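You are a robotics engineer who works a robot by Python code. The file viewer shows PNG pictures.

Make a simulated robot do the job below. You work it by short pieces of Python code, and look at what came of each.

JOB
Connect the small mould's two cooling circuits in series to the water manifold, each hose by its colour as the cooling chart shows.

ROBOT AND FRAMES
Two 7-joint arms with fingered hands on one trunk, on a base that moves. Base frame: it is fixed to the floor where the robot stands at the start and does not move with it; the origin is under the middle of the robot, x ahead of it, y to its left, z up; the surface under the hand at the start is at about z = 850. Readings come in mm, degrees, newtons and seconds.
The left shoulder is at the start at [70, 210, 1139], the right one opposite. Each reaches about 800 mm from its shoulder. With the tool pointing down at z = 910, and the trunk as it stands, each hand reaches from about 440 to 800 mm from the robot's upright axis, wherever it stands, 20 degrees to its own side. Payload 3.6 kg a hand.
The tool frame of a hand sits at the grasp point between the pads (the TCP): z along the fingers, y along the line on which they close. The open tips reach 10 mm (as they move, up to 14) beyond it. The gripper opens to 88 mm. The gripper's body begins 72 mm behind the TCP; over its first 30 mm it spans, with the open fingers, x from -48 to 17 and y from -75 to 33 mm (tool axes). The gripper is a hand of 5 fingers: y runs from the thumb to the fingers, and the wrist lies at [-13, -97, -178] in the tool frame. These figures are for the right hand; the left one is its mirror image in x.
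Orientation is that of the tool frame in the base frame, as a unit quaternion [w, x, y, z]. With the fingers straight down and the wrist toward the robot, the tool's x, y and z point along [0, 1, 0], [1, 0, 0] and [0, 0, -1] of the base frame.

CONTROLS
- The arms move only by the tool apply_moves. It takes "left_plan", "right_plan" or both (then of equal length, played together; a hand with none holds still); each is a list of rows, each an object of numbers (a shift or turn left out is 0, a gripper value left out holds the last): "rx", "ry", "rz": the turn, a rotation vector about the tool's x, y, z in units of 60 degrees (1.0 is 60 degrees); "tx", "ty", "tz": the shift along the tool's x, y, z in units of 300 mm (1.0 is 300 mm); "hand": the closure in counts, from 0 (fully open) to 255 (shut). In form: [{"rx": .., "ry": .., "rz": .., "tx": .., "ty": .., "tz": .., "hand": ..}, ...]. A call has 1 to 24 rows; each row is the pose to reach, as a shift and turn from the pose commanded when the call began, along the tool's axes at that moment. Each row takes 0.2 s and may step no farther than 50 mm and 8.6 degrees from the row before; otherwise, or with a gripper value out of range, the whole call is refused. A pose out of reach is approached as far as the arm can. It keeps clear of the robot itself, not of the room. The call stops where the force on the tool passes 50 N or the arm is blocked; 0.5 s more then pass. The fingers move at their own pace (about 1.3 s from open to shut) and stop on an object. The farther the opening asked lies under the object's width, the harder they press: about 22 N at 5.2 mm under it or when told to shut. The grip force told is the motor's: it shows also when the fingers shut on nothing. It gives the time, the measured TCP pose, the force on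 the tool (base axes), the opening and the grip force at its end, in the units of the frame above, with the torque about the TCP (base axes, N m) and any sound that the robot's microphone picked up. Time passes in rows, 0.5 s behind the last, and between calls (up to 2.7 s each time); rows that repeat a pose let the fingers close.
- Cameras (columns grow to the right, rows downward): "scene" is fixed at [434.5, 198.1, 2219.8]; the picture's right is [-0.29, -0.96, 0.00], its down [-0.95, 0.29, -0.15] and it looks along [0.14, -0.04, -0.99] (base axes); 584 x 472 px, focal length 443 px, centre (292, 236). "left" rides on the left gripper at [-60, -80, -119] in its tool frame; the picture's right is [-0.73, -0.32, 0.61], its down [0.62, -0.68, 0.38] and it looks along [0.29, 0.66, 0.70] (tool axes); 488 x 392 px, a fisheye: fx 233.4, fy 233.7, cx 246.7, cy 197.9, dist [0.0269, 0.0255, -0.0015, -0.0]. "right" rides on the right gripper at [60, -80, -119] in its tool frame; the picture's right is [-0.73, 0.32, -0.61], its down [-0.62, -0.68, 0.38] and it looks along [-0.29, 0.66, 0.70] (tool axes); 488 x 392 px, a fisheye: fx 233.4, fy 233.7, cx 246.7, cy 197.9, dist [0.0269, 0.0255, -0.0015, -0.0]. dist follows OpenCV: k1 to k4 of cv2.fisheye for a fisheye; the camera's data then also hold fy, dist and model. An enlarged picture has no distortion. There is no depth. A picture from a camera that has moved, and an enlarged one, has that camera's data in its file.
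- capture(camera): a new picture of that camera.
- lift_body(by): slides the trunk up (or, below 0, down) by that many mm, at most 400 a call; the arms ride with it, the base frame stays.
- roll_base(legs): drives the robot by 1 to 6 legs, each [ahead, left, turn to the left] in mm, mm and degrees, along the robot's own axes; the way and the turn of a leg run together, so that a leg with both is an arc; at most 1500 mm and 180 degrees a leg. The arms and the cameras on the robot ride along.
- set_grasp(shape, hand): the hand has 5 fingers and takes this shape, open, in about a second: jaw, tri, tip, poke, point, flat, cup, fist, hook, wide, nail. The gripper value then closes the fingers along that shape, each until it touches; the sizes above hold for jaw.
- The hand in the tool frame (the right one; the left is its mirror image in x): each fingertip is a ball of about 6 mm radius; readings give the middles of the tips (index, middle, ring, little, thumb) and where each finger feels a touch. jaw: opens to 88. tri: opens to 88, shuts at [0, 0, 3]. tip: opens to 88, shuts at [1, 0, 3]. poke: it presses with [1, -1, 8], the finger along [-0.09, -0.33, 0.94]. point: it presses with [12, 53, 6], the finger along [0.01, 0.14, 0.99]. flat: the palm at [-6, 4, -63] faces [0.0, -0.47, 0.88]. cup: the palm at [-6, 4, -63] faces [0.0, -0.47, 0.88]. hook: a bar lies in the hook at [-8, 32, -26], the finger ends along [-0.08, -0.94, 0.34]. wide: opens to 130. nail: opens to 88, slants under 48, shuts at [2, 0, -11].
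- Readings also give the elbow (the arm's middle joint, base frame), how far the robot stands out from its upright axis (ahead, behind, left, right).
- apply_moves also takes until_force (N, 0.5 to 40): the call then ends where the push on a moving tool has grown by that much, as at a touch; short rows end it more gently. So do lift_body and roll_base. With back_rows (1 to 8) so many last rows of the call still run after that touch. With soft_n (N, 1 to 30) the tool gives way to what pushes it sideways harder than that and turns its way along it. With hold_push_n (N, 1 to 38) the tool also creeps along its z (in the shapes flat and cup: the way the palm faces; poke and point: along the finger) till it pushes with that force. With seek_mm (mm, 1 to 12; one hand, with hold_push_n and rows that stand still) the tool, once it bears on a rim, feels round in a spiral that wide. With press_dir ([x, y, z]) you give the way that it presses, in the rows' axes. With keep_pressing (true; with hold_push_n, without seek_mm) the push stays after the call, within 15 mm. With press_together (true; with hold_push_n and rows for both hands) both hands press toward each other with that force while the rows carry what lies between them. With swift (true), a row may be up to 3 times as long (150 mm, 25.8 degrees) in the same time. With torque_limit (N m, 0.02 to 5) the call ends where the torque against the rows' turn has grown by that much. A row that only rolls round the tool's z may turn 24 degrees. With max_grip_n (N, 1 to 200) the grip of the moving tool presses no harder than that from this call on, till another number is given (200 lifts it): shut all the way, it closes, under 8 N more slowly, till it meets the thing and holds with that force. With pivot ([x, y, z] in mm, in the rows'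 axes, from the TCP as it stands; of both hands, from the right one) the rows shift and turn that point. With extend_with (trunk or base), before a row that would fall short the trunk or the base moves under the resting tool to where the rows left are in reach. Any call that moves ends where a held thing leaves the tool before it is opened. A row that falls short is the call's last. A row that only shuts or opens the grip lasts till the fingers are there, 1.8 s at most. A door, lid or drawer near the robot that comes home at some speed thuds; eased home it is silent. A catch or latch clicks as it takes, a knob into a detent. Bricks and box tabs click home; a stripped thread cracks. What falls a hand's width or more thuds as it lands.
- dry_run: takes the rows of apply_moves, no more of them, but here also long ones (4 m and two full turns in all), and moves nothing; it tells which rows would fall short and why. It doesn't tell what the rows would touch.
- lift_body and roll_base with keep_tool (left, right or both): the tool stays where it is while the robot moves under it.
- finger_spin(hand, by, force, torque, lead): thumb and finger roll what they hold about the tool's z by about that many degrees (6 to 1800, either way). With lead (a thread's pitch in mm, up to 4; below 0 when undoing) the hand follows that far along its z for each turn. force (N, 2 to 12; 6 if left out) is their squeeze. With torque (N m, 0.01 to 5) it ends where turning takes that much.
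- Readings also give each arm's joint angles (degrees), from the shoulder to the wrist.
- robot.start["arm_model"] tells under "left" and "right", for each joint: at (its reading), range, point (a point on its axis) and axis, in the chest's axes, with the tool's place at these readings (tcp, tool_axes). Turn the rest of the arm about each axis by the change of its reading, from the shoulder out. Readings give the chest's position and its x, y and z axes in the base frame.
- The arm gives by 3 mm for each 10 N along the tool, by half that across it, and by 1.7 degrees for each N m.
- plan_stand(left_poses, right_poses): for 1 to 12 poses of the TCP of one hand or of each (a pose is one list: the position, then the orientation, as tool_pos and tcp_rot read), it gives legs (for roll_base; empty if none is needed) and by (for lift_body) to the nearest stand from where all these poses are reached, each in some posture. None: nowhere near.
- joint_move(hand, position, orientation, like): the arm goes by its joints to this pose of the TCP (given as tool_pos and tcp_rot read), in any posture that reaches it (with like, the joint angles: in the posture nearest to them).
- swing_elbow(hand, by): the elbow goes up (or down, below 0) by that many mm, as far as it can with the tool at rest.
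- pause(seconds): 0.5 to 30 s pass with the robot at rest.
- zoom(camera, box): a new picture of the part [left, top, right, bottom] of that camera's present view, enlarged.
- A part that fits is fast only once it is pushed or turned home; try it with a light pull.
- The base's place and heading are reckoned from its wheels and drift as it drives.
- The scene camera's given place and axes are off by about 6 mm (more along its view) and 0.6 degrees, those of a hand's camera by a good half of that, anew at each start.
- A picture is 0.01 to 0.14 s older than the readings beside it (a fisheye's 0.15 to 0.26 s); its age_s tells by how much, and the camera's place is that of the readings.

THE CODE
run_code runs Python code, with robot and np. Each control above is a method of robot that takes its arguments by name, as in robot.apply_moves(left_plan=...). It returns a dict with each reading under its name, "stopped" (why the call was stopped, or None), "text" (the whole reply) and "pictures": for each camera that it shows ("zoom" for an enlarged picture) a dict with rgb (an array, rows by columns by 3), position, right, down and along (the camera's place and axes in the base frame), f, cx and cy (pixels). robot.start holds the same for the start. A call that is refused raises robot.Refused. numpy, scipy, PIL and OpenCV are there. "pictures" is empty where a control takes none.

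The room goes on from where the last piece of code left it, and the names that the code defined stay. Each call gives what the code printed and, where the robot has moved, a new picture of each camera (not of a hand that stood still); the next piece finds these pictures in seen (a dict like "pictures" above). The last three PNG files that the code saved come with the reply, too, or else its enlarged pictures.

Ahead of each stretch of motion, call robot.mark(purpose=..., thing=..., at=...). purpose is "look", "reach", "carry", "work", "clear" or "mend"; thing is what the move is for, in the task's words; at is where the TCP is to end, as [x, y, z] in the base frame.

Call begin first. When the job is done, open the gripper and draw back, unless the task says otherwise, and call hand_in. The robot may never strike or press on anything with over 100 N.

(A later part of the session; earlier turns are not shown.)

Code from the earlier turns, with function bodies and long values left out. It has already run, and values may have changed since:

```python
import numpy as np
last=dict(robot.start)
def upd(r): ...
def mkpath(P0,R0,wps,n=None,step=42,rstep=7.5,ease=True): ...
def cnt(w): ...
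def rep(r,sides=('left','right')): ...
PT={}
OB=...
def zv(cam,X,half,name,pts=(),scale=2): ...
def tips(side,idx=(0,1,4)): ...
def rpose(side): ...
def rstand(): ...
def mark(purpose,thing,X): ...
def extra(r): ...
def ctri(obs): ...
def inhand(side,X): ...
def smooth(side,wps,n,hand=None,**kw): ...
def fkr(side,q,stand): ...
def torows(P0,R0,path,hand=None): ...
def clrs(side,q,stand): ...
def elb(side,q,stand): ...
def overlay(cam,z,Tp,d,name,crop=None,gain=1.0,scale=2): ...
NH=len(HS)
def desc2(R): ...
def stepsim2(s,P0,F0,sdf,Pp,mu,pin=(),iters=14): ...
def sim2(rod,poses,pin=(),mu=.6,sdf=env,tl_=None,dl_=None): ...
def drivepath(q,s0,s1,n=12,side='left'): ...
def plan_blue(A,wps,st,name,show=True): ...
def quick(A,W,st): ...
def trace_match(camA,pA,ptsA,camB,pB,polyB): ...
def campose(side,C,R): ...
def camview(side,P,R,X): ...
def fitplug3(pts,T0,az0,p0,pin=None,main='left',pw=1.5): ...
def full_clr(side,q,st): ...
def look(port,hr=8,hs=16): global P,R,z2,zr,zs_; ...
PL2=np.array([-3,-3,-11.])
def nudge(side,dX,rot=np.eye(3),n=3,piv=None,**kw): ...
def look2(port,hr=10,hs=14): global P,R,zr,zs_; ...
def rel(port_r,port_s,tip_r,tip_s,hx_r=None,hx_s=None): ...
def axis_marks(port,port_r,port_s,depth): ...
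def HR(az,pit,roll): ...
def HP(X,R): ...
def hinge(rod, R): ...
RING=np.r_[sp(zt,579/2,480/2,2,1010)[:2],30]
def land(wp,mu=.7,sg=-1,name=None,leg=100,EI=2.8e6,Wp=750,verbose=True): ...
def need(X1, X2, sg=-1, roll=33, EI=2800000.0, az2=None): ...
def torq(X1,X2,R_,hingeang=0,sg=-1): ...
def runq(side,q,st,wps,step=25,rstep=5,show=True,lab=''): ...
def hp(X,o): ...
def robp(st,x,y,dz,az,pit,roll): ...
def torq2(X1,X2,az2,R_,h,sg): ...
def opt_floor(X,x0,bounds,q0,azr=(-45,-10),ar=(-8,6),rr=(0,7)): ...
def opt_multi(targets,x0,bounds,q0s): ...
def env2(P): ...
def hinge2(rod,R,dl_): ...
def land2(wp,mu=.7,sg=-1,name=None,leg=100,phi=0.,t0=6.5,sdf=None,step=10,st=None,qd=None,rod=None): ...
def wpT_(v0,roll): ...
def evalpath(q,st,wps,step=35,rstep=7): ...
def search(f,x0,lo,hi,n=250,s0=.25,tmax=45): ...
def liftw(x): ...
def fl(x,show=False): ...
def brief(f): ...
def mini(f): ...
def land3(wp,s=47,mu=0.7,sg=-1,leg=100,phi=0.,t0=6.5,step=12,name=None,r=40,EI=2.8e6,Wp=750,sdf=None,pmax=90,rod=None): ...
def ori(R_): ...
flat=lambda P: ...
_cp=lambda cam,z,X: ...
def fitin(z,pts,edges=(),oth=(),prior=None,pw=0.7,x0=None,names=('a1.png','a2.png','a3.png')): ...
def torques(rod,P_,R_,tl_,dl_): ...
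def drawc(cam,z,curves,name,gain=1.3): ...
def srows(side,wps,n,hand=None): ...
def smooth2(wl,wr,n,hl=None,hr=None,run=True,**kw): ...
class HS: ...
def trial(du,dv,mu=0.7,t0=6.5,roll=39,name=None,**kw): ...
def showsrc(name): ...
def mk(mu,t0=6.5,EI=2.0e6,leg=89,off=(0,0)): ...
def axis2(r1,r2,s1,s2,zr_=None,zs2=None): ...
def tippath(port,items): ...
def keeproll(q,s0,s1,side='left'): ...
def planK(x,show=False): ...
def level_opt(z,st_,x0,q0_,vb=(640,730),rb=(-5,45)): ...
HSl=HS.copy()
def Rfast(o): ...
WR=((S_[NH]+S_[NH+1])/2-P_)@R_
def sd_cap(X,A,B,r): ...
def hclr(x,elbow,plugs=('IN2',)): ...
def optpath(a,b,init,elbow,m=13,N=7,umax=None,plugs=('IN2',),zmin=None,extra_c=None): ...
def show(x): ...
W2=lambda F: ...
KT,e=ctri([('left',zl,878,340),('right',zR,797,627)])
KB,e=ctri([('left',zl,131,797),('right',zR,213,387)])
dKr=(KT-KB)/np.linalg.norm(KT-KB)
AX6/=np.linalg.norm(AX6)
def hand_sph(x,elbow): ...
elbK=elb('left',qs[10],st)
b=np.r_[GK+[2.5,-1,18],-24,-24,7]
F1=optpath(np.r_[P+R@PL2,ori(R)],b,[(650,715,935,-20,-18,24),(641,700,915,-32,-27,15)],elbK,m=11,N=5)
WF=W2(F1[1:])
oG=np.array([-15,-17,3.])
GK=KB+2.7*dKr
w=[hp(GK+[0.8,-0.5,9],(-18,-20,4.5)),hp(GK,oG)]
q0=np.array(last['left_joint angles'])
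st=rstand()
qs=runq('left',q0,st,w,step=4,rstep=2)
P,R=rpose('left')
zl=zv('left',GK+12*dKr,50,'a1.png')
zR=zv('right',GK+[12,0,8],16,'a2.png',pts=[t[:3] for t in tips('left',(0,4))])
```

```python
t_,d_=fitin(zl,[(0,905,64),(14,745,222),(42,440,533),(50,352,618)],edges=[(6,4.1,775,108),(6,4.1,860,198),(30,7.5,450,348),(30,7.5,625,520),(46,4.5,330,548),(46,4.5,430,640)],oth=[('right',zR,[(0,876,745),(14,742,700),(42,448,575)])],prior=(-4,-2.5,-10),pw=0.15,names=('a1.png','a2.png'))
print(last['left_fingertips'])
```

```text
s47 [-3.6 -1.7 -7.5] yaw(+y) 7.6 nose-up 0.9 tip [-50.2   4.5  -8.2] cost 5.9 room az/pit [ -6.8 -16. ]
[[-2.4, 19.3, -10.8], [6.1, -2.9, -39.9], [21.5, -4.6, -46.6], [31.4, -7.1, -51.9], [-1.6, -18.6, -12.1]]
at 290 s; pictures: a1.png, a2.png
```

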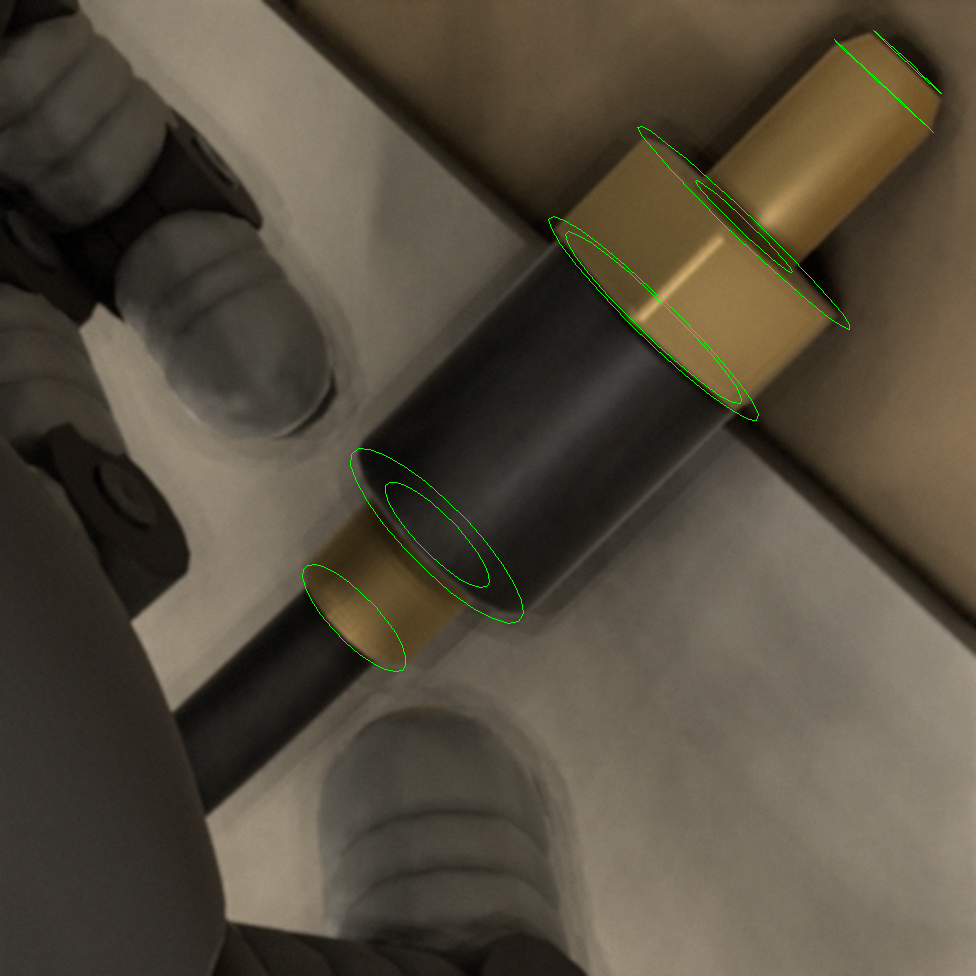

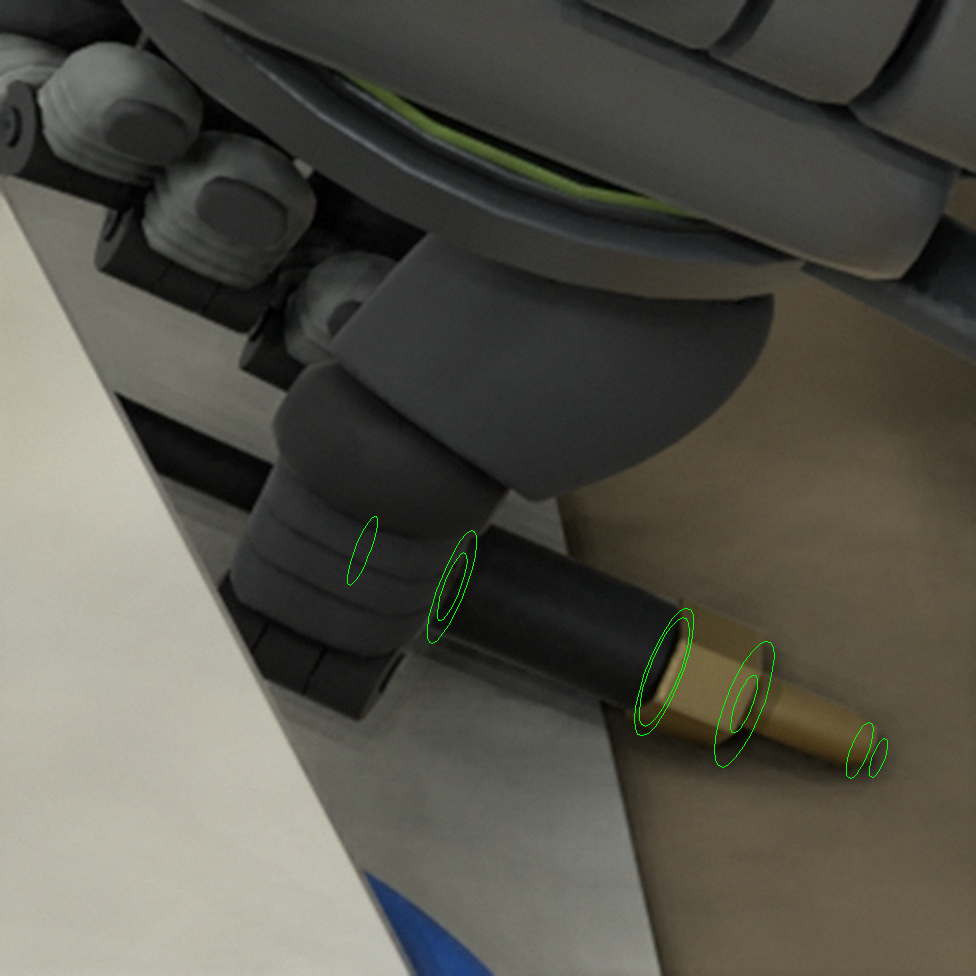

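```python
o=dict(tx=-0.6/300,ty=0.3/300,tz=3.8/300)
rows=[dict(tx=-0.3/300,tz=2/300),dict(**o),dict(**o,hand=255),dict(**o,hand=255),dict(**o,hand=255),dict(**o,hand=255)]
r=upd(robot.apply_moves(left_plan=rows,max_grip_n=7)); rep(r,('left',)); print(extra(r))
print(last['left_fingertips'])
P,R=rpose('left'); print(P+R@PL2)
zl=zv('left',P+R@(PL2+[-15,0,0]),60,'a1.png'); zR=zv('right',GK+[12,0,8],16,'a2.png')
```

```text
t 293.3 stopped None stand [ 225.47  469.51  -52.77 1389.7 ]
left P [637.64 701.07 855.2 ] F [ 0.08 -0.9   0.8 ] w 2.2 g 7.0 q [25.5, 79.6, -104.4, 102.0, 53.6, -58.7, 168.8]
['left_mean force: [0.21, -0.17, 0.14]', 'right_mean force: [0.1, 0.04, 0.09]', "left joints allow a turn about the tool's z of: [90.0, -30.0]"]
[[-3.5, 4.4, -11.0], [7.5, -3.2, -47.6], [20.9, -7.0, -52.2], [29.9, -7.7, -56.7], [-1.7, -10.5, -11.7]]
[635.27 696.78 864.99]
at 293 s; pictures: scene, left, a1.png, a2.png
```

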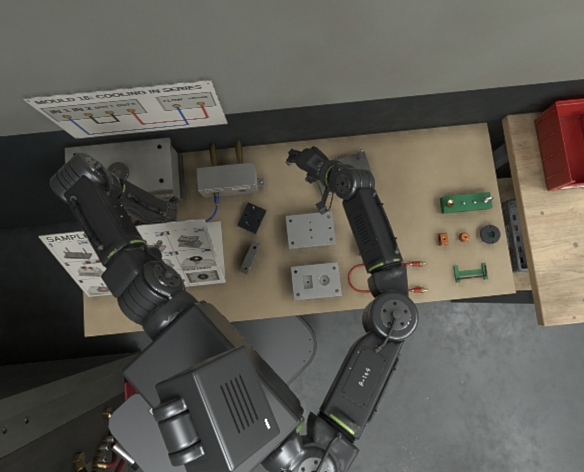

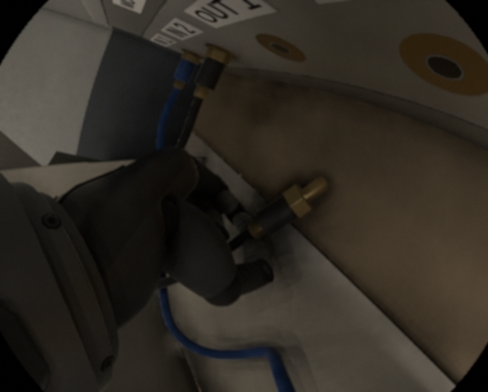

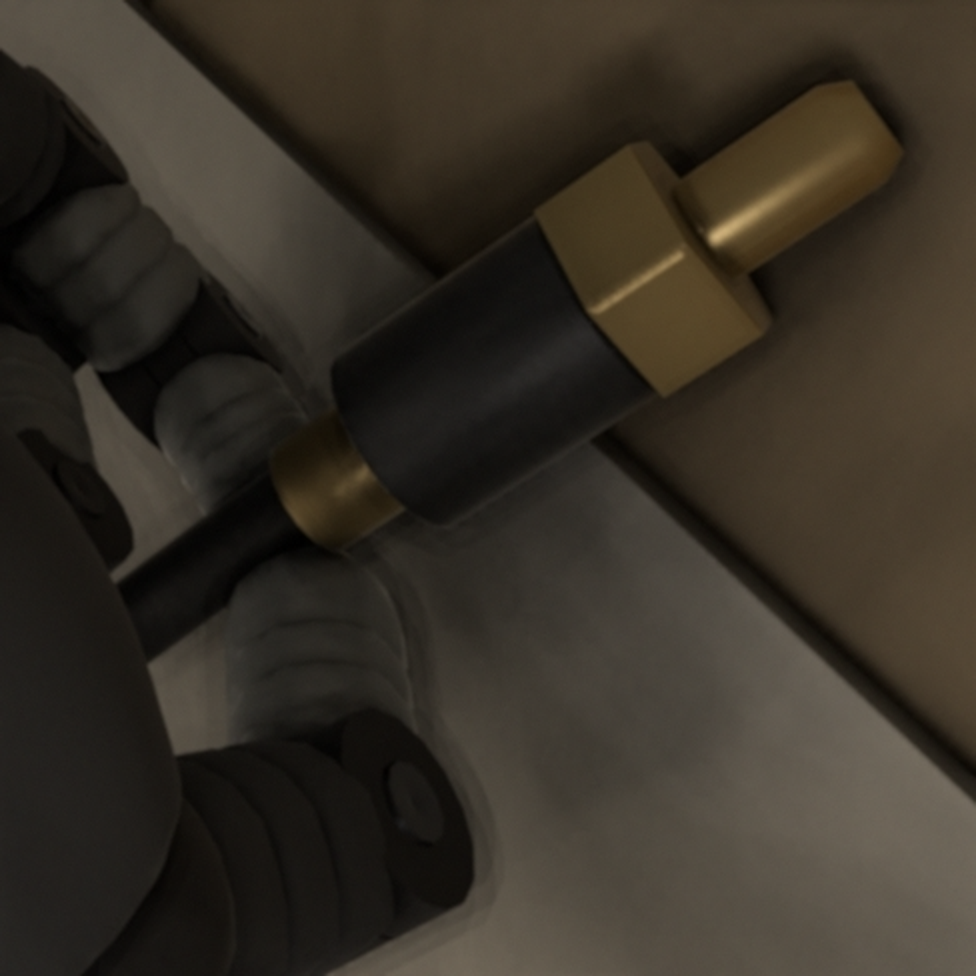

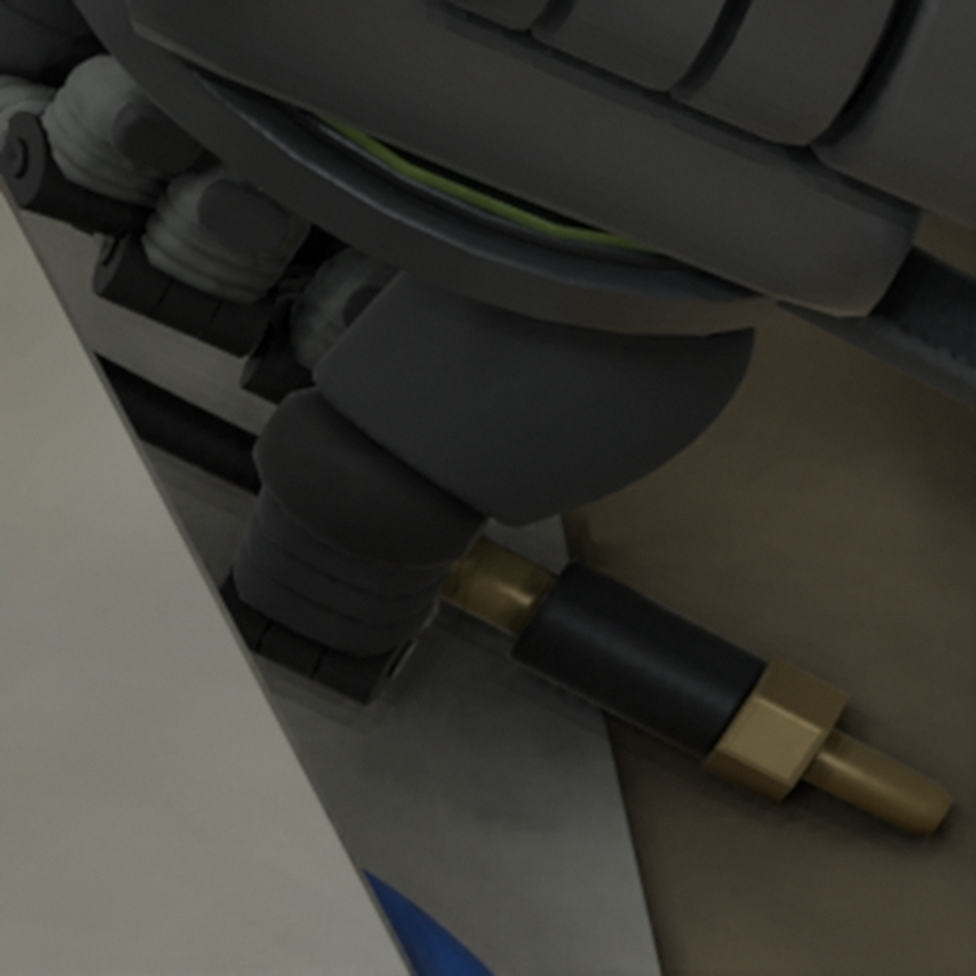

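```python
KT,e=ctri([('left',zl,878,115),('right',zR,945,812)]); print(KT,e)
KB,e=ctri([('left',zl,310,500),('right',zR,453,578)]); print(KB,e,np.linalg.norm(KT-KB))
dKr=(KT-KB)/np.linalg.norm(KT-KB); print(np.degrees([np.arctan2(dKr[1],dKr[0]),np.arcsin(dKr[2])]))
for s_ in (42,47,50): print(s_,inhand('left',KT-s_*dKr))
t_,d_=fitin(zl,[(0,878,115),(14,715,228),(42,395,437),(50,310,500)],edges=[(6,4.1,760,127),(6,4.1,825,224),(30,7.5,440,280),(30,7.5,550,457),(46,4.5,300,435),(46,4.5,370,530)],oth=[('right',zR,[(0,945,812),(14,813,752),(42,545,610),(50,453,578)])],prior=(-9,-2.5,-14),pw=0.15,names=('a1.png','a2.png'))
print(r['text'])
```

```text
[686.07 681.23 856.33] [0.5 0.5]
[640.54 699.15 867.14] [0.43 0.43] 50.11569207203056
[-21.48 -12.46]
42 [-14.72  -0.47 -15.06]
47 [ -9.77   0.12 -14.72]
50 [ -6.79   0.47 -14.52]
s47 [-10.7  -0.3 -16. ] yaw(+y) -7.3 nose-up 3.6 tip [-57.2  -6.3 -19. ] cost 15.2 room az/pit [-22.1 -12.7]
time: 293.3
left_tool_pos: [760.9, 564.9, 855.2]
left_tcp_rot: [-0.147, 0.223, 0.964, 0.011]
left_contact_force: [-0.1, -0.9, 0.8]
left_mean force: [0.21, -0.17, 0.14]
left_wrist_torque: [0.01, 0.02, 0.01]
left_width: 2.2
left_grip_force: 7.0
left_shape: nail
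left_fingertips: [[-3.5, 4.4, -11.0], [7.5, -3.2, -47.6], [20.9, -7.0, -52.2], [29.9, -7.7, -56.7], [-1.7, -10.5, -11.7]]
left_joint angles: [25.5, 79.6, -104.4, 102.0, 53.6, -58.7, 168.8]
left_elbow: [805.2, 556.8, 1307.8]
right_tool_pos: [744.1, 89.9, 1135.8]
right_tcp_rot: [0.019, 0.511, 0.85, 0.124]
right_contact_force: [-0.5, -0.1, 0.1]
right_mean force: [0.1, 0.04, 0.09]
right_wrist_torque: [0.01, 0.02, 0.01]
right_width: 45.7
right_grip_force: 0.1
right_shape: tri
right_fingertips: [[7.7, 29.0, 3.2], [-7.4, 29.1, 2.5], [-21.3, -6.6, -46.1], [-30.9, -7.0, -51.6], [0.1, -29.4, 2.7]]
right_joint angles: [79.6, -8.8, -95.1, 53.8, 122.5, -42.6, -46.4]
right_elbow: [346.1, 33.0, 1331.9]
left joints allow a turn about the tool's z of: [90.0, -30.0]
trunk travel left (down, up): [-925.0, 15.0]
robot x, y, heading: [305.0, 415.3, -63.6]
stands out: [575.0, 267.0, 572.0, 268.0]
chest position: [311.8, 417.2, 1389.7]
chest axes: [[0.4401, -0.898, -0.0021], [0.898, 0.4401, -0.0022], [0.0029, -0.001, 1.0]]
at 293 s; pictures: a1.png, a2.png
```

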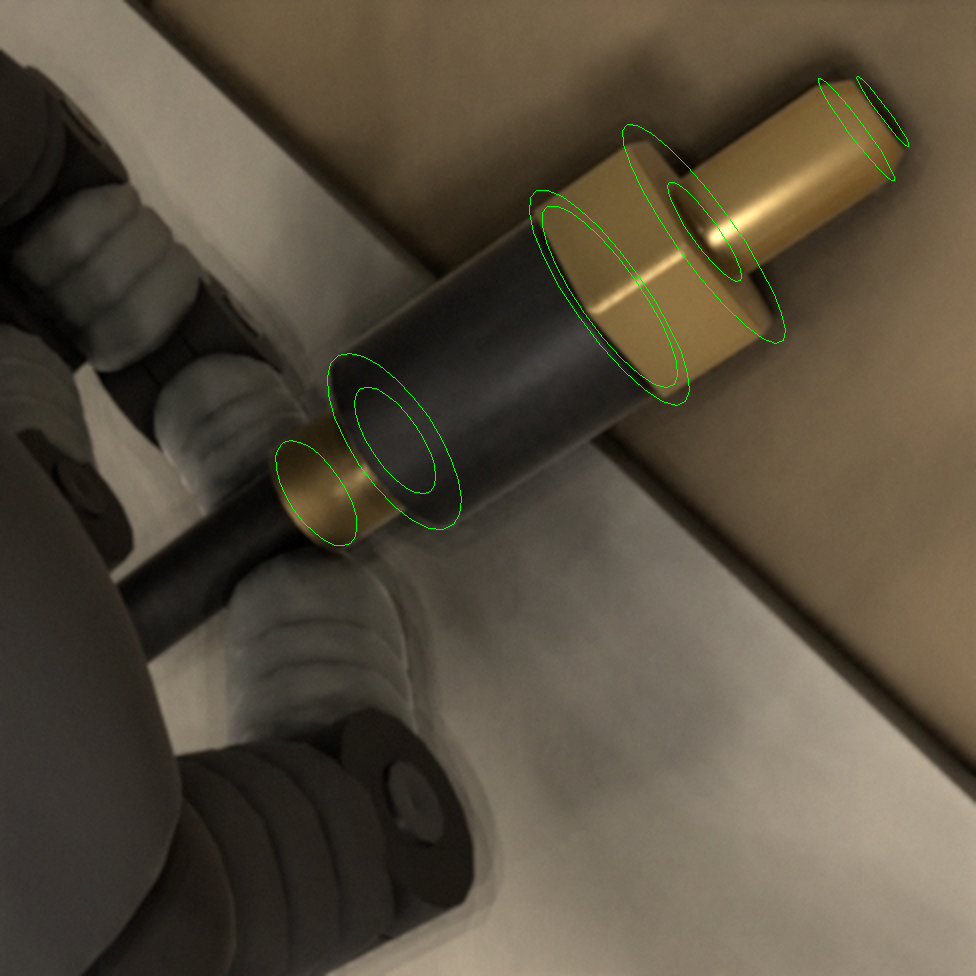

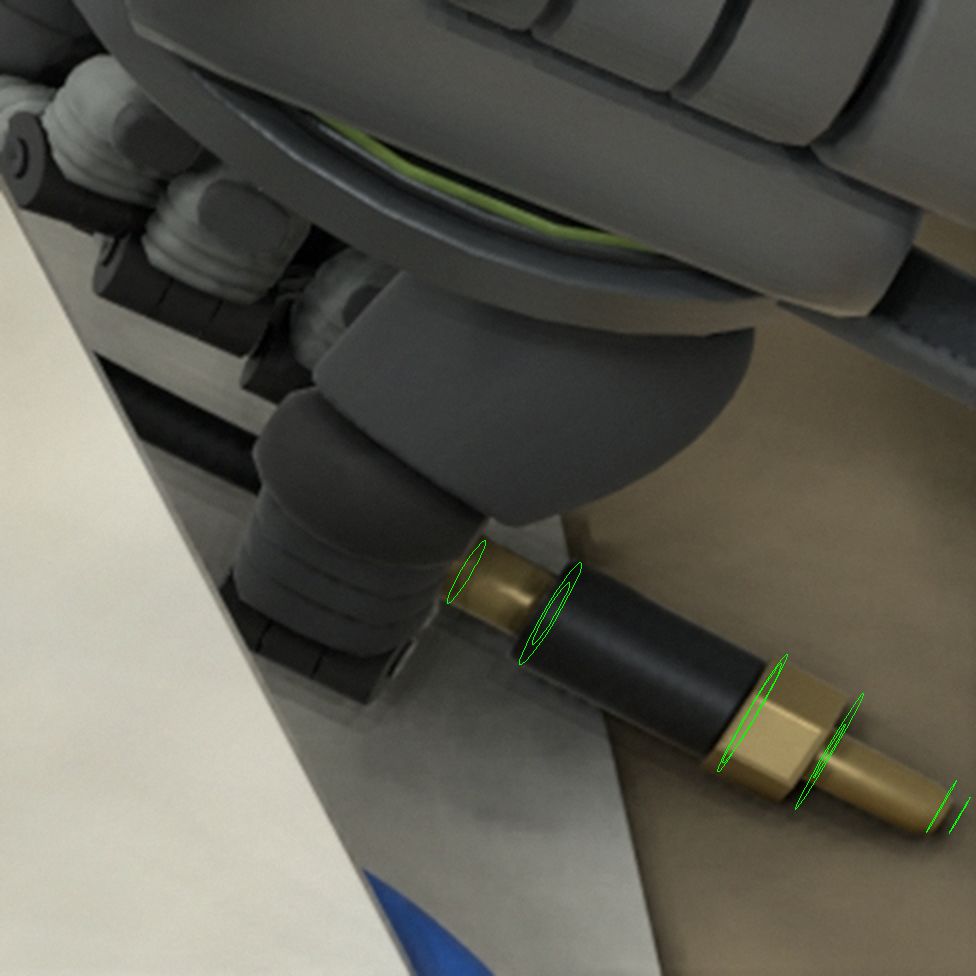

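```python
P,R=rpose('left')
tg=KT-47*dKr; print(tg)
oG=np.array([-19,-16,3.]); Rg=HR(*oG); Pg=tg-Rg@np.array([-2.2,-2,-11.8]); print(Pg-P, show(np.r_[Pg+Rg@PL2,oG]))
mark('mend','free plug of the black hose',Pg)
path=[(P,R),(P,R)]+mkpath(P,R,[(Pg,Rg)],n=3,ease=False)
rows=torows(P,R,path,hand=[cnt(16),cnt(22),cnt(22),cnt(22),cnt(22)])
t=robot.dry_run(left_plan=rows)['text']; assert 'every row is in reach' in t
r=upd(robot.apply_moves(left_plan=rows)); rep(r,('left',)); print(extra(r)); print(last['left_fingertips'])
P,R=rpose('left'); print(P+R@PL2)
zl=zv('left',P+R@(PL2+[-15,0,0]),60,'a1.png',pts=[t[:3] for t in tips('left',(0,4))]); zR=zv('right',GK+[18,0,4],16,'a2.png')
```

```text
[643.37 698.03 866.47]
[8.69 0.35 0.44] [644. 697. 866. -19. -16.   3.] fing 39 palm 50 cam 12 wrist 3
t 295.7 stopped None stand [ 225.47  469.51  -52.77 1389.7 ]
left P [647.06 702.92 856.5 ] F [-0.3  -0.57  0.2 ] w 22.7 g 0.0 q [25.5, 80.0, -104.5, 102.3, 50.1, -58.8, 167.7]
["left joints allow a turn about the tool's z of: [80.0, -40.0]"]
[[-2.6, 17.2, -10.8], [7.1, -3.3, -39.5], [21.2, -6.3, -46.5], [30.1, -6.9, -51.8], [-0.4, -17.3, -12.3]]
[644.25 698.45 866.4 ]
at 296 s; pictures: scene, left, a1.png, a2.png
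```

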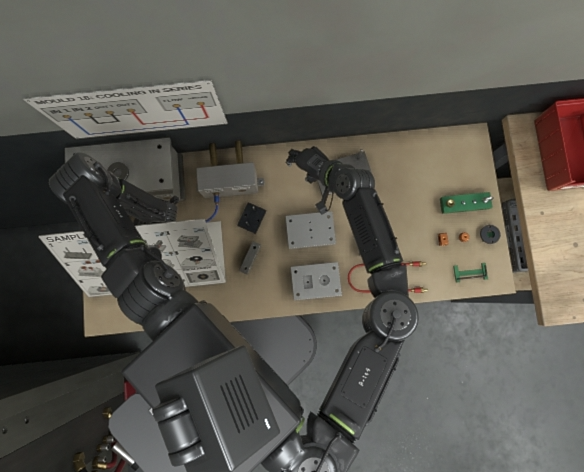

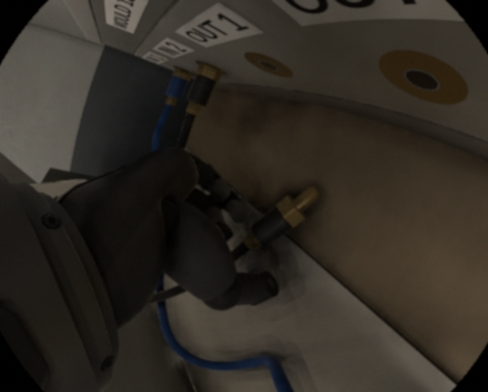

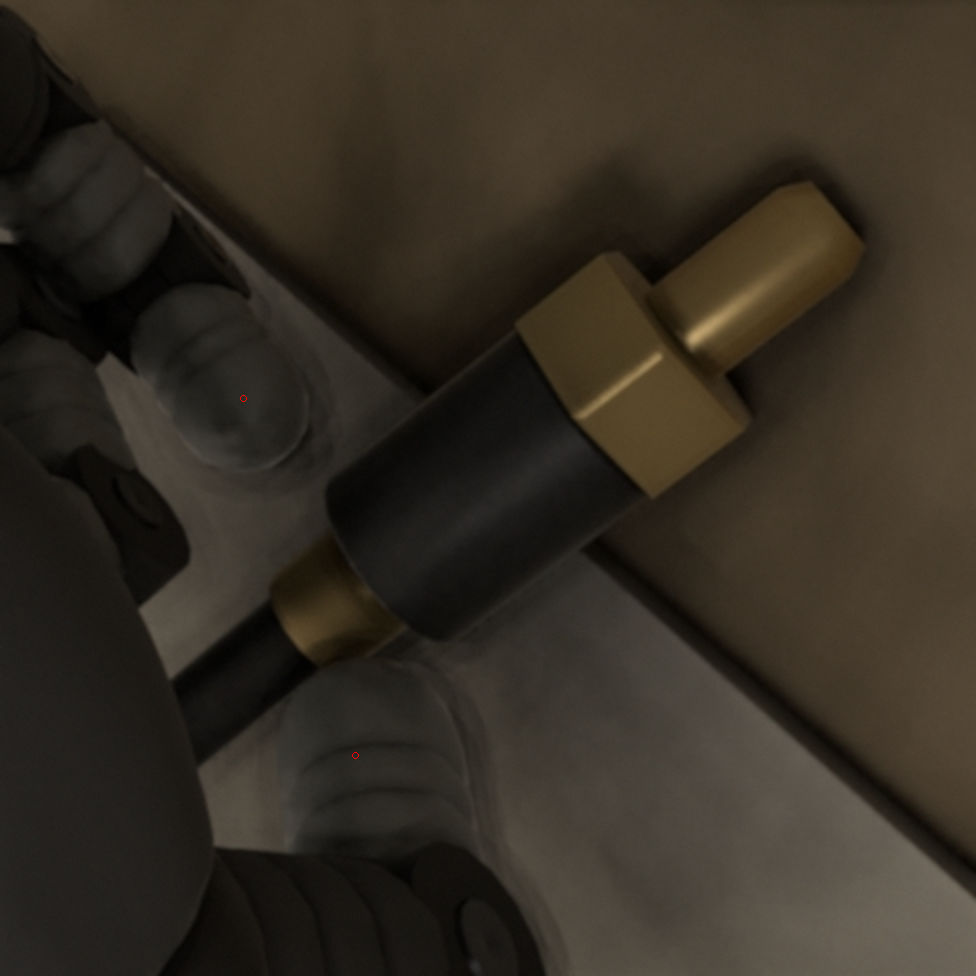

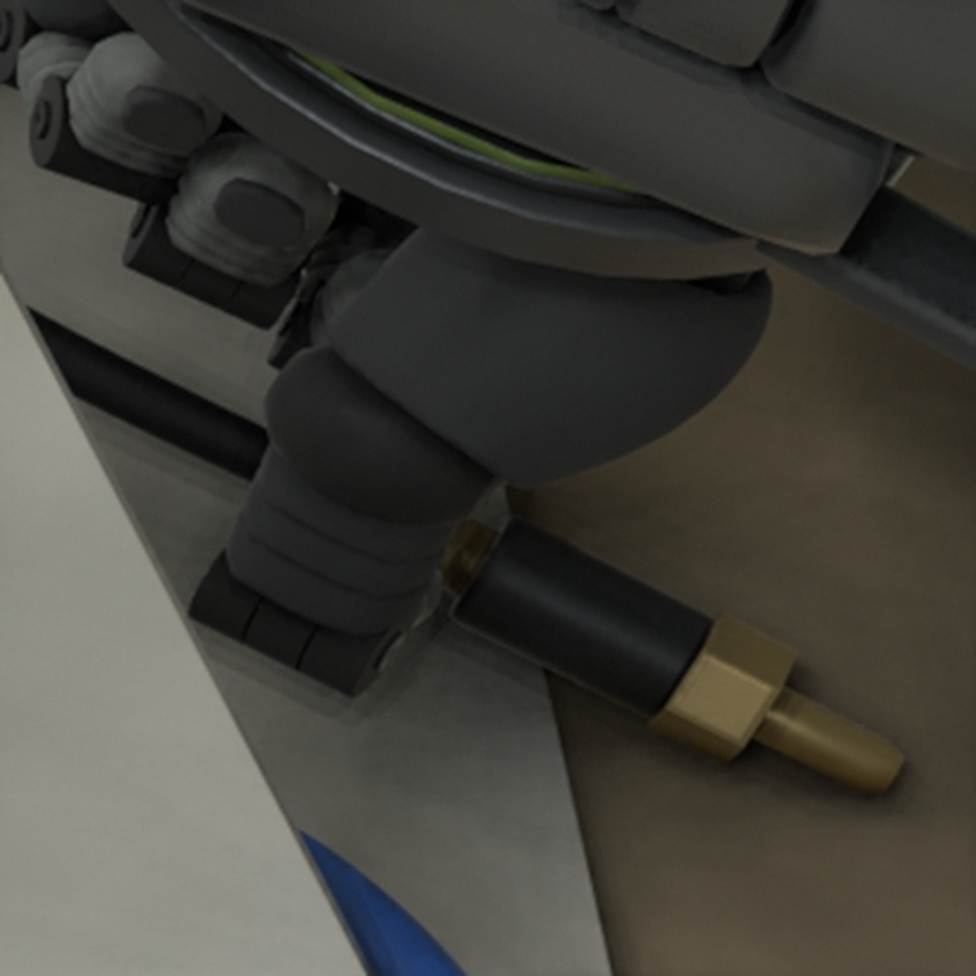

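```python
KT,e=ctri([('left',zl,838,214),('right',zR,898,774)]); print(KT,e)
KS,e=ctri([('left',zl,385,560),('right',zR,488,565)]); print(KS,e,np.linalg.norm(KT-KS))
dKr=(KT-KS)/np.linalg.norm(KT-KS); print(np.degrees([np.arctan2(dKr[1],dKr[0]),np.arcsin(dKr[2])]))
for s_ in (42,47,50): print(s_,inhand('left',KS-(s_-42)*dKr))
t_,d_=fitin(zl,[(0,838,214),(14,688,335),(42,385,560),(50,303,622)],edges=[(6,4.1,725,232),(6,4.1,795,320),(30,7.5,425,397),(30,7.5,545,570),(46,4.5,297,560),(46,4.5,368,650)],oth=[('right',zR,[(0,898,774),(14,762,714),(42,488,565)])],prior=(-3,-2.5,-11),pw=0.15,names=('a1.png','a2.png'))
```

```text
[686.67 680.1  856.37] [0.69 0.69]
[649.   694.49 866.74] [0.76 0.76] 41.63412915138036
[-20.9  -14.42]
42 [ -8.47  -5.32 -12.78]
47 [ -3.47  -5.14 -12.67]
50 [ -0.47  -5.02 -12.61]
s47 [ -3.8  -5.6 -12.1] yaw(+y) 1.2 nose-up -2.7 tip [-50.8  -4.6  -9.9] cost 6.2 room az/pit [-17.6 -18.6]
at 296 s; pictures: a1.png, a2.png
```

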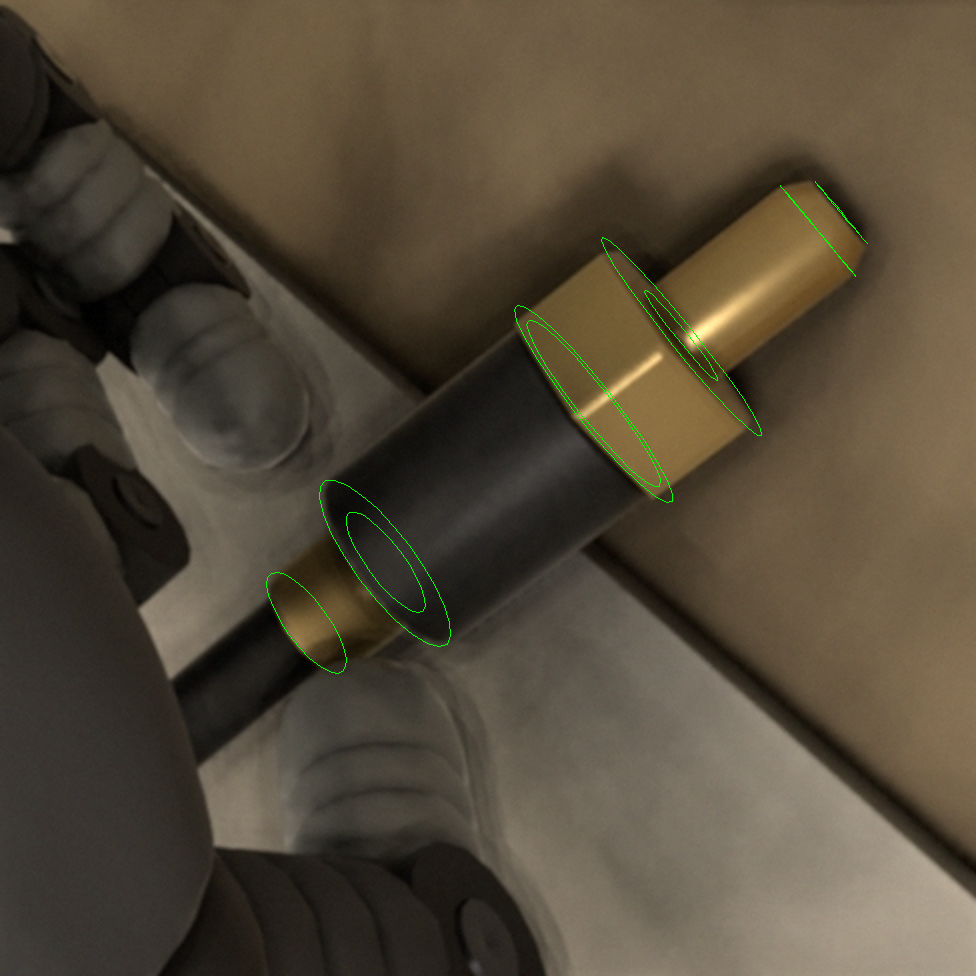

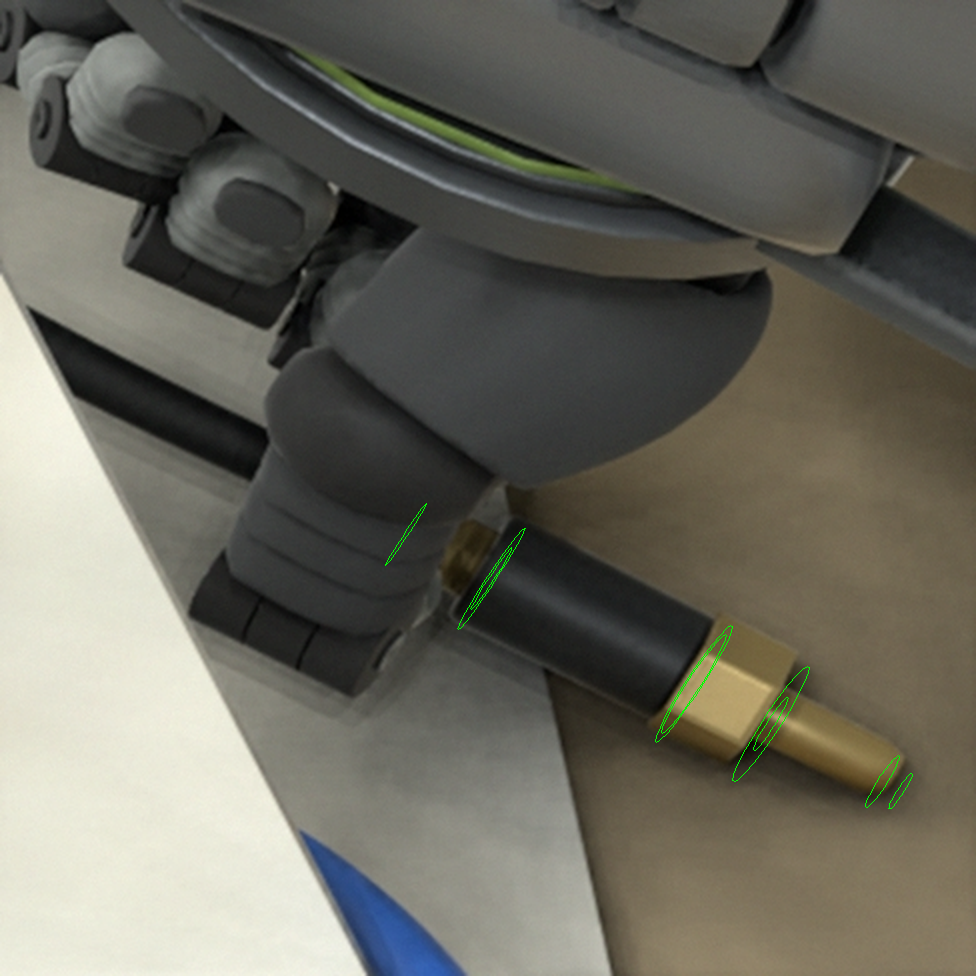

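```python
o=dict(tx=-1.8/300,ty=-2.3/300,tz=-0.7/300)
rows=[dict(**o),dict(**o),dict(**o,hand=255),dict(**o,hand=255)]
r=upd(robot.apply_moves(left_plan=rows,max_grip_n=7)); rep(r,('left',)); print(extra(r))
print(last['left_fingertips'])
P,R=rpose('left'); print(P+R@PL2)
zl=zv('left',P+R@(PL2+[-15,0,0]),60,'a1.png'); zR=zv('right',GK+[18,0,4],16,'a2.png')
```

```text
t 298.4 stopped None stand [ 225.47  469.51  -52.77 1389.7 ]
left P [648.65 701.09 859.  ] F [-0.18  0.37 -0.9 ] w 3.6 g 7.0 q [25.8, 79.9, -104.2, 102.4, 50.4, -59.3, 167.5]
['left_mean force: [-0.01, 0.0, 0.14]', 'left_touch: [[-3.1, 2.0, -11.5], -, -, -, [-1.5, -6.7, -11.2]]', 'right_mean force: [-0.13, -0.01, 0.12]', "left joints allow a turn about the tool's z of: [90.0, -40.0]"]
[[-3.2, 5.6, -9.7], [7.3, -3.2, -46.3], [20.9, -6.3, -52.0], [30.1, -7.8, -57.0], [-2.0, -12.0, -11.3]]
[645.85 696.64 868.9 ]
at 298 s; pictures: scene, left, a1.png, a2.png
```

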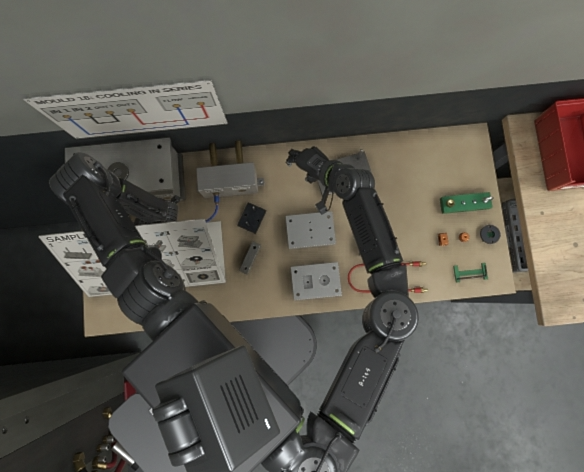

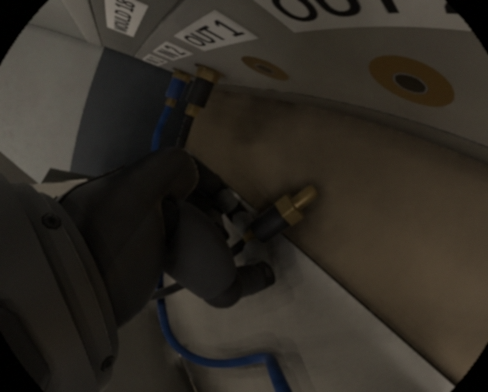

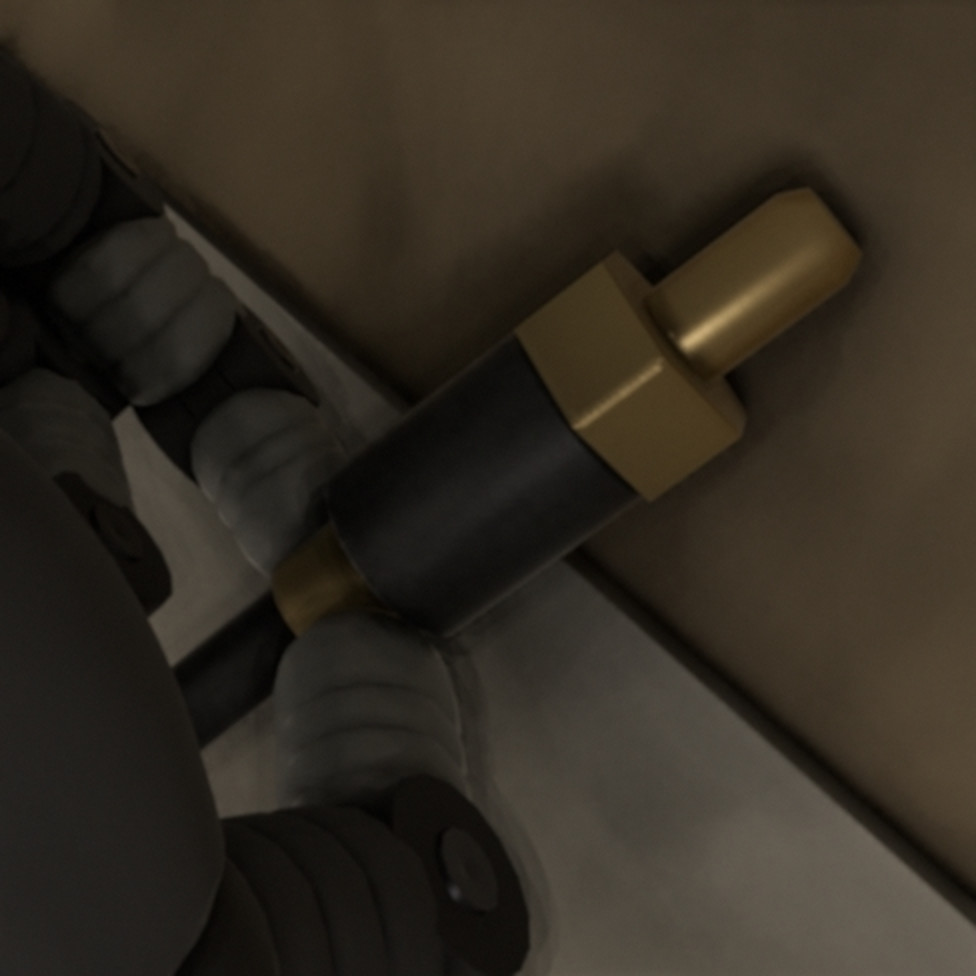

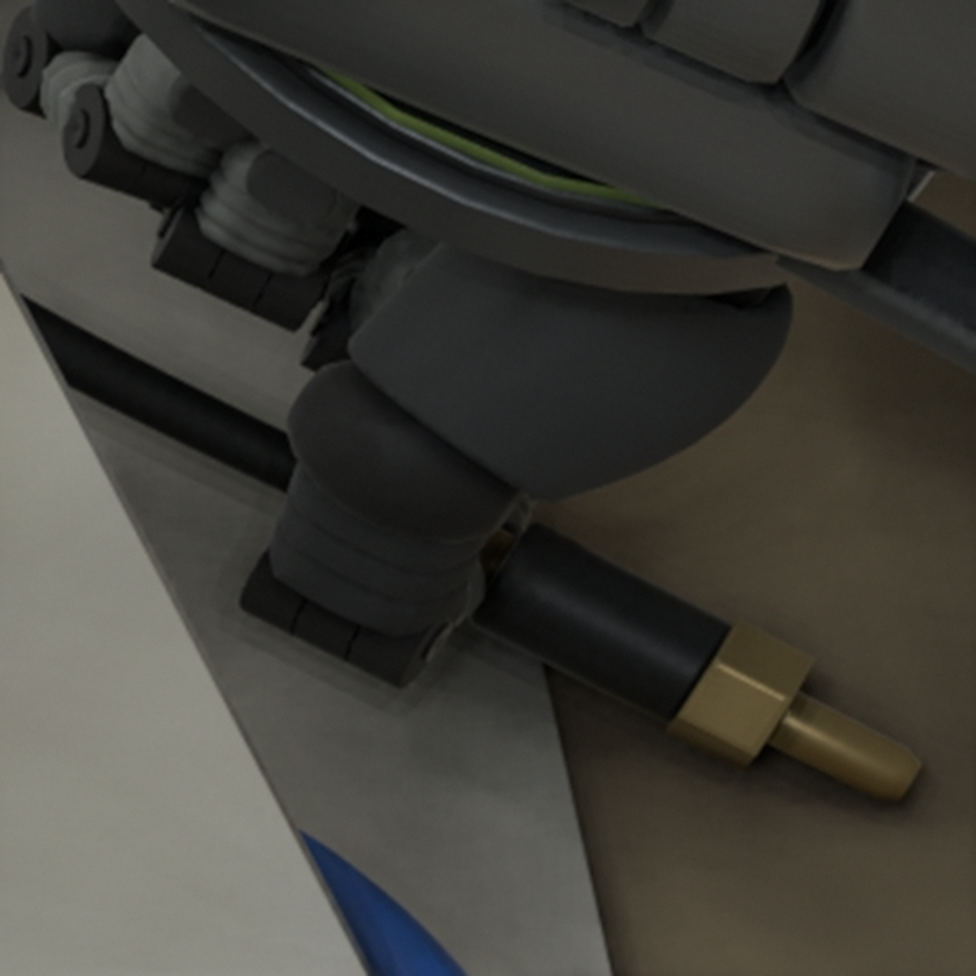

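```python
tl,dl=fitin(zl,[(0,838,220),(14,685,338),(42,385,555),(50,303,612)],edges=[(6,4.1,725,238),(6,4.1,795,326),(30,7.5,425,400),(30,7.5,545,570),(46,4.5,297,550)],oth=[('right',zR,[(0,915,780),(14,780,718),(42,508,568)])],prior=(-3,-2.5,-11.3),names=('a1.png','a2.png'))
def hclr(x,elbow,plugs=('IN2',),credit=12):
    X,r_=hand_sph(x,elbow); cr=np.r_[np.full(NH,5.),credit,credit,8,5,5]
    o=[OB['card'](X)-r_+cr,OB['mould'](X)-r_,OB['manif'](X)-r_,np.maximum(np.hypot(X[:,0]-RING[0],X[:,1]-RING[1])-RING[2],X[:,2]-1010)-r_+6]
    for k in plugs: o.append(sd_cap(X,PT[k],PT[k]-[36,0,0],8)-r_+8)
    return np.min(o,0)
P,R=rpose('left'); a=np.r_[P+R@PL2+[-1,0,9],ori(R)]+[0,0,0,-2,0,1]
sO=np.array([677,704.6,903,2,-5,37.]); print(show(a),show(sO),show([700,704.6,899.5,3,-2,37]),show([700,704.6,899.5,3,-2,34]))
F2=optpath(a,sO,[(641,700,905,-27,-17,15),(648,704,916,-20,-13,26),(668,705,910,-6,-8,34)],elbK,m=12,N=5)
q0=np.array(last['left_joint angles']); st=rstand()
qs=runq('left',q0,st,W2(F2)+[hp((700,704.6,899.5),(3,-2,37))],step=8,rstep=3)
for q in qs: Pq,Rq=fkr('left',q,st); print((Pq+Rq@PL2).round(),q.round(),clrs('left',q,st)['card'],clrs('left',q,st)['mould'])
```

```text
s47 [ -3.4  -4.2 -10.5] yaw(+y) -0.5 nose-up -2.2 tip [-50.4  -4.6  -8.7] cost 5.8 room az/pit [-19.4 -18. ]
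[645. 697. 878. -21. -16.   4.] fing 37 palm 51 cam 13 wrist -1 [677. 705. 903.   2.  -5.  37.] fing 15 palm 32 cam 19 wrist 25 [700. 705. 900.   3.  -2.  37.] fing 8 palm 15 cam 19 wrist 38 [700. 705. 900.   3.  -2.  34.] fing 7 palm 14 cam 19 wrist 38
cost 14.8 viol -0.0
[[645. 697. 878. -21. -16.   4.]
 [641. 698. 886. -28. -19.  13.]
 [639. 699. 898. -32. -18.  21.]
 [644. 700. 905. -28. -14.  27.]
 [654. 702. 906. -19. -11.  31.]
 [665. 703. 905.  -9.  -8.  34.]
 [677. 705. 903.   2.  -5.  37.]]
 jm 5 card -1 mould 12 wall 106 err 0.0 q [  25.   94. -111.   97.   73.   -5.  161.]
[645. 697. 876.] [  26.   81. -104.  105.   49.  -60.  167.] (5, 30) (12, 25)
[644. 697. 880.] [  26.   83. -104.  106.   49.  -58.  165.] (3, 28) (13, 25)
[643. 697. 882.] [  26.   84. -104.  106.   50.  -56.  162.] (4, 28) (13, 25)
[642. 698. 884.] [  26.   85. -104.  106.   51.  -53.  159.] (4, 28) (13, 25)
[641. 698. 886.] [  26.   86. -105.  106.   52.  -51.  155.] (5, 28) (12, 25)
[640. 698. 889.] [  26.   88. -105.  107.   52.  -48.  153.] (4, 28) (12, 25)
[639. 699. 894.] [  26.   89. -105.  107.   53.  -44.  151.] (1, 28) (12, 25)
[639. 699. 898.] [  25.   91. -105.  108.   53.  -41.  149.] (0, 28) (13, 25)
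[640. 700. 901.] [  25.   92. -106.  108.   54.  -37.  148.] (-1, 28) (13, 25)
[642. 700. 904.] [  25.   94. -106.  108.   55.  -34.  148.] (-1, 28) (14, 25)
[644. 700. 905.] [  25.   94. -106.  107.   57.  -30.  147.] (0, 28) (14, 25)
[646. 701. 906.] [  24.   95. -107.  106.   59.  -28.  147.] (1, 28) (14, 25)
[649. 701. 906.] [  24.   95. -107.  106.   61.  -26.  147.] (3, 28) (14, 25)
[651. 701. 906.] [  24.   95. -107.  105.   63.  -23.  147.] (4, 28) (14, 25)
[654. 702. 906.] [  24.   95. -107.  104.   65.  -21.  147.] (6, 28) (15, 25)
[656. 702. 906.] [  24.   96. -108.  104.   67.  -19.  148.] (7, 28) (16, 25)
[659. 702. 906.] [  24.   96. -108.  103.   69.  -17.  148.] (8, 28) (17, 25)
[662. 702. 905.] [  24.   96. -108.  102.   71.  -16.  148.] (9, 28) (18, 25)
[664. 703. 905.] [  23.   96. -109.  102.   73.  -14.  148.] (10, 28) (18, 25)
[667. 703. 904.] [  23.   95. -109.  101.   75.  -12.  149.] (11, 28) (19, 25)
[669. 704. 904.] [  23.   95. -110.  101.   75.  -10.  151.] (11, 28) (20, 25)
[671. 704. 904.] [  23.   95. -110.  101.   76.   -9.  152.] (11, 28) (20, 25)
[674. 704. 903.] [  23.   95. -110.  100.   77.   -7.  154.] (11, 28) (20, 25)
[678. 705. 903.] [  23.   95. -111.  100.   77.   -6.  156.] (12, 28) (21, 25)
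[684. 705. 902.] [  24.   95. -111.   99.   73.   -5.  160.] (14, 28) (21, 25)
[691. 705. 901.] [  25.   95. -112.   98.   72.   -5.  161.] (19, 28) (21, 25)
[700. 705. 900.] [  25.   94. -111.   97.   73.   -5.  161.] (24, 28) (14, 7)
at 298 s; pictures: a1.png, a2.png
```

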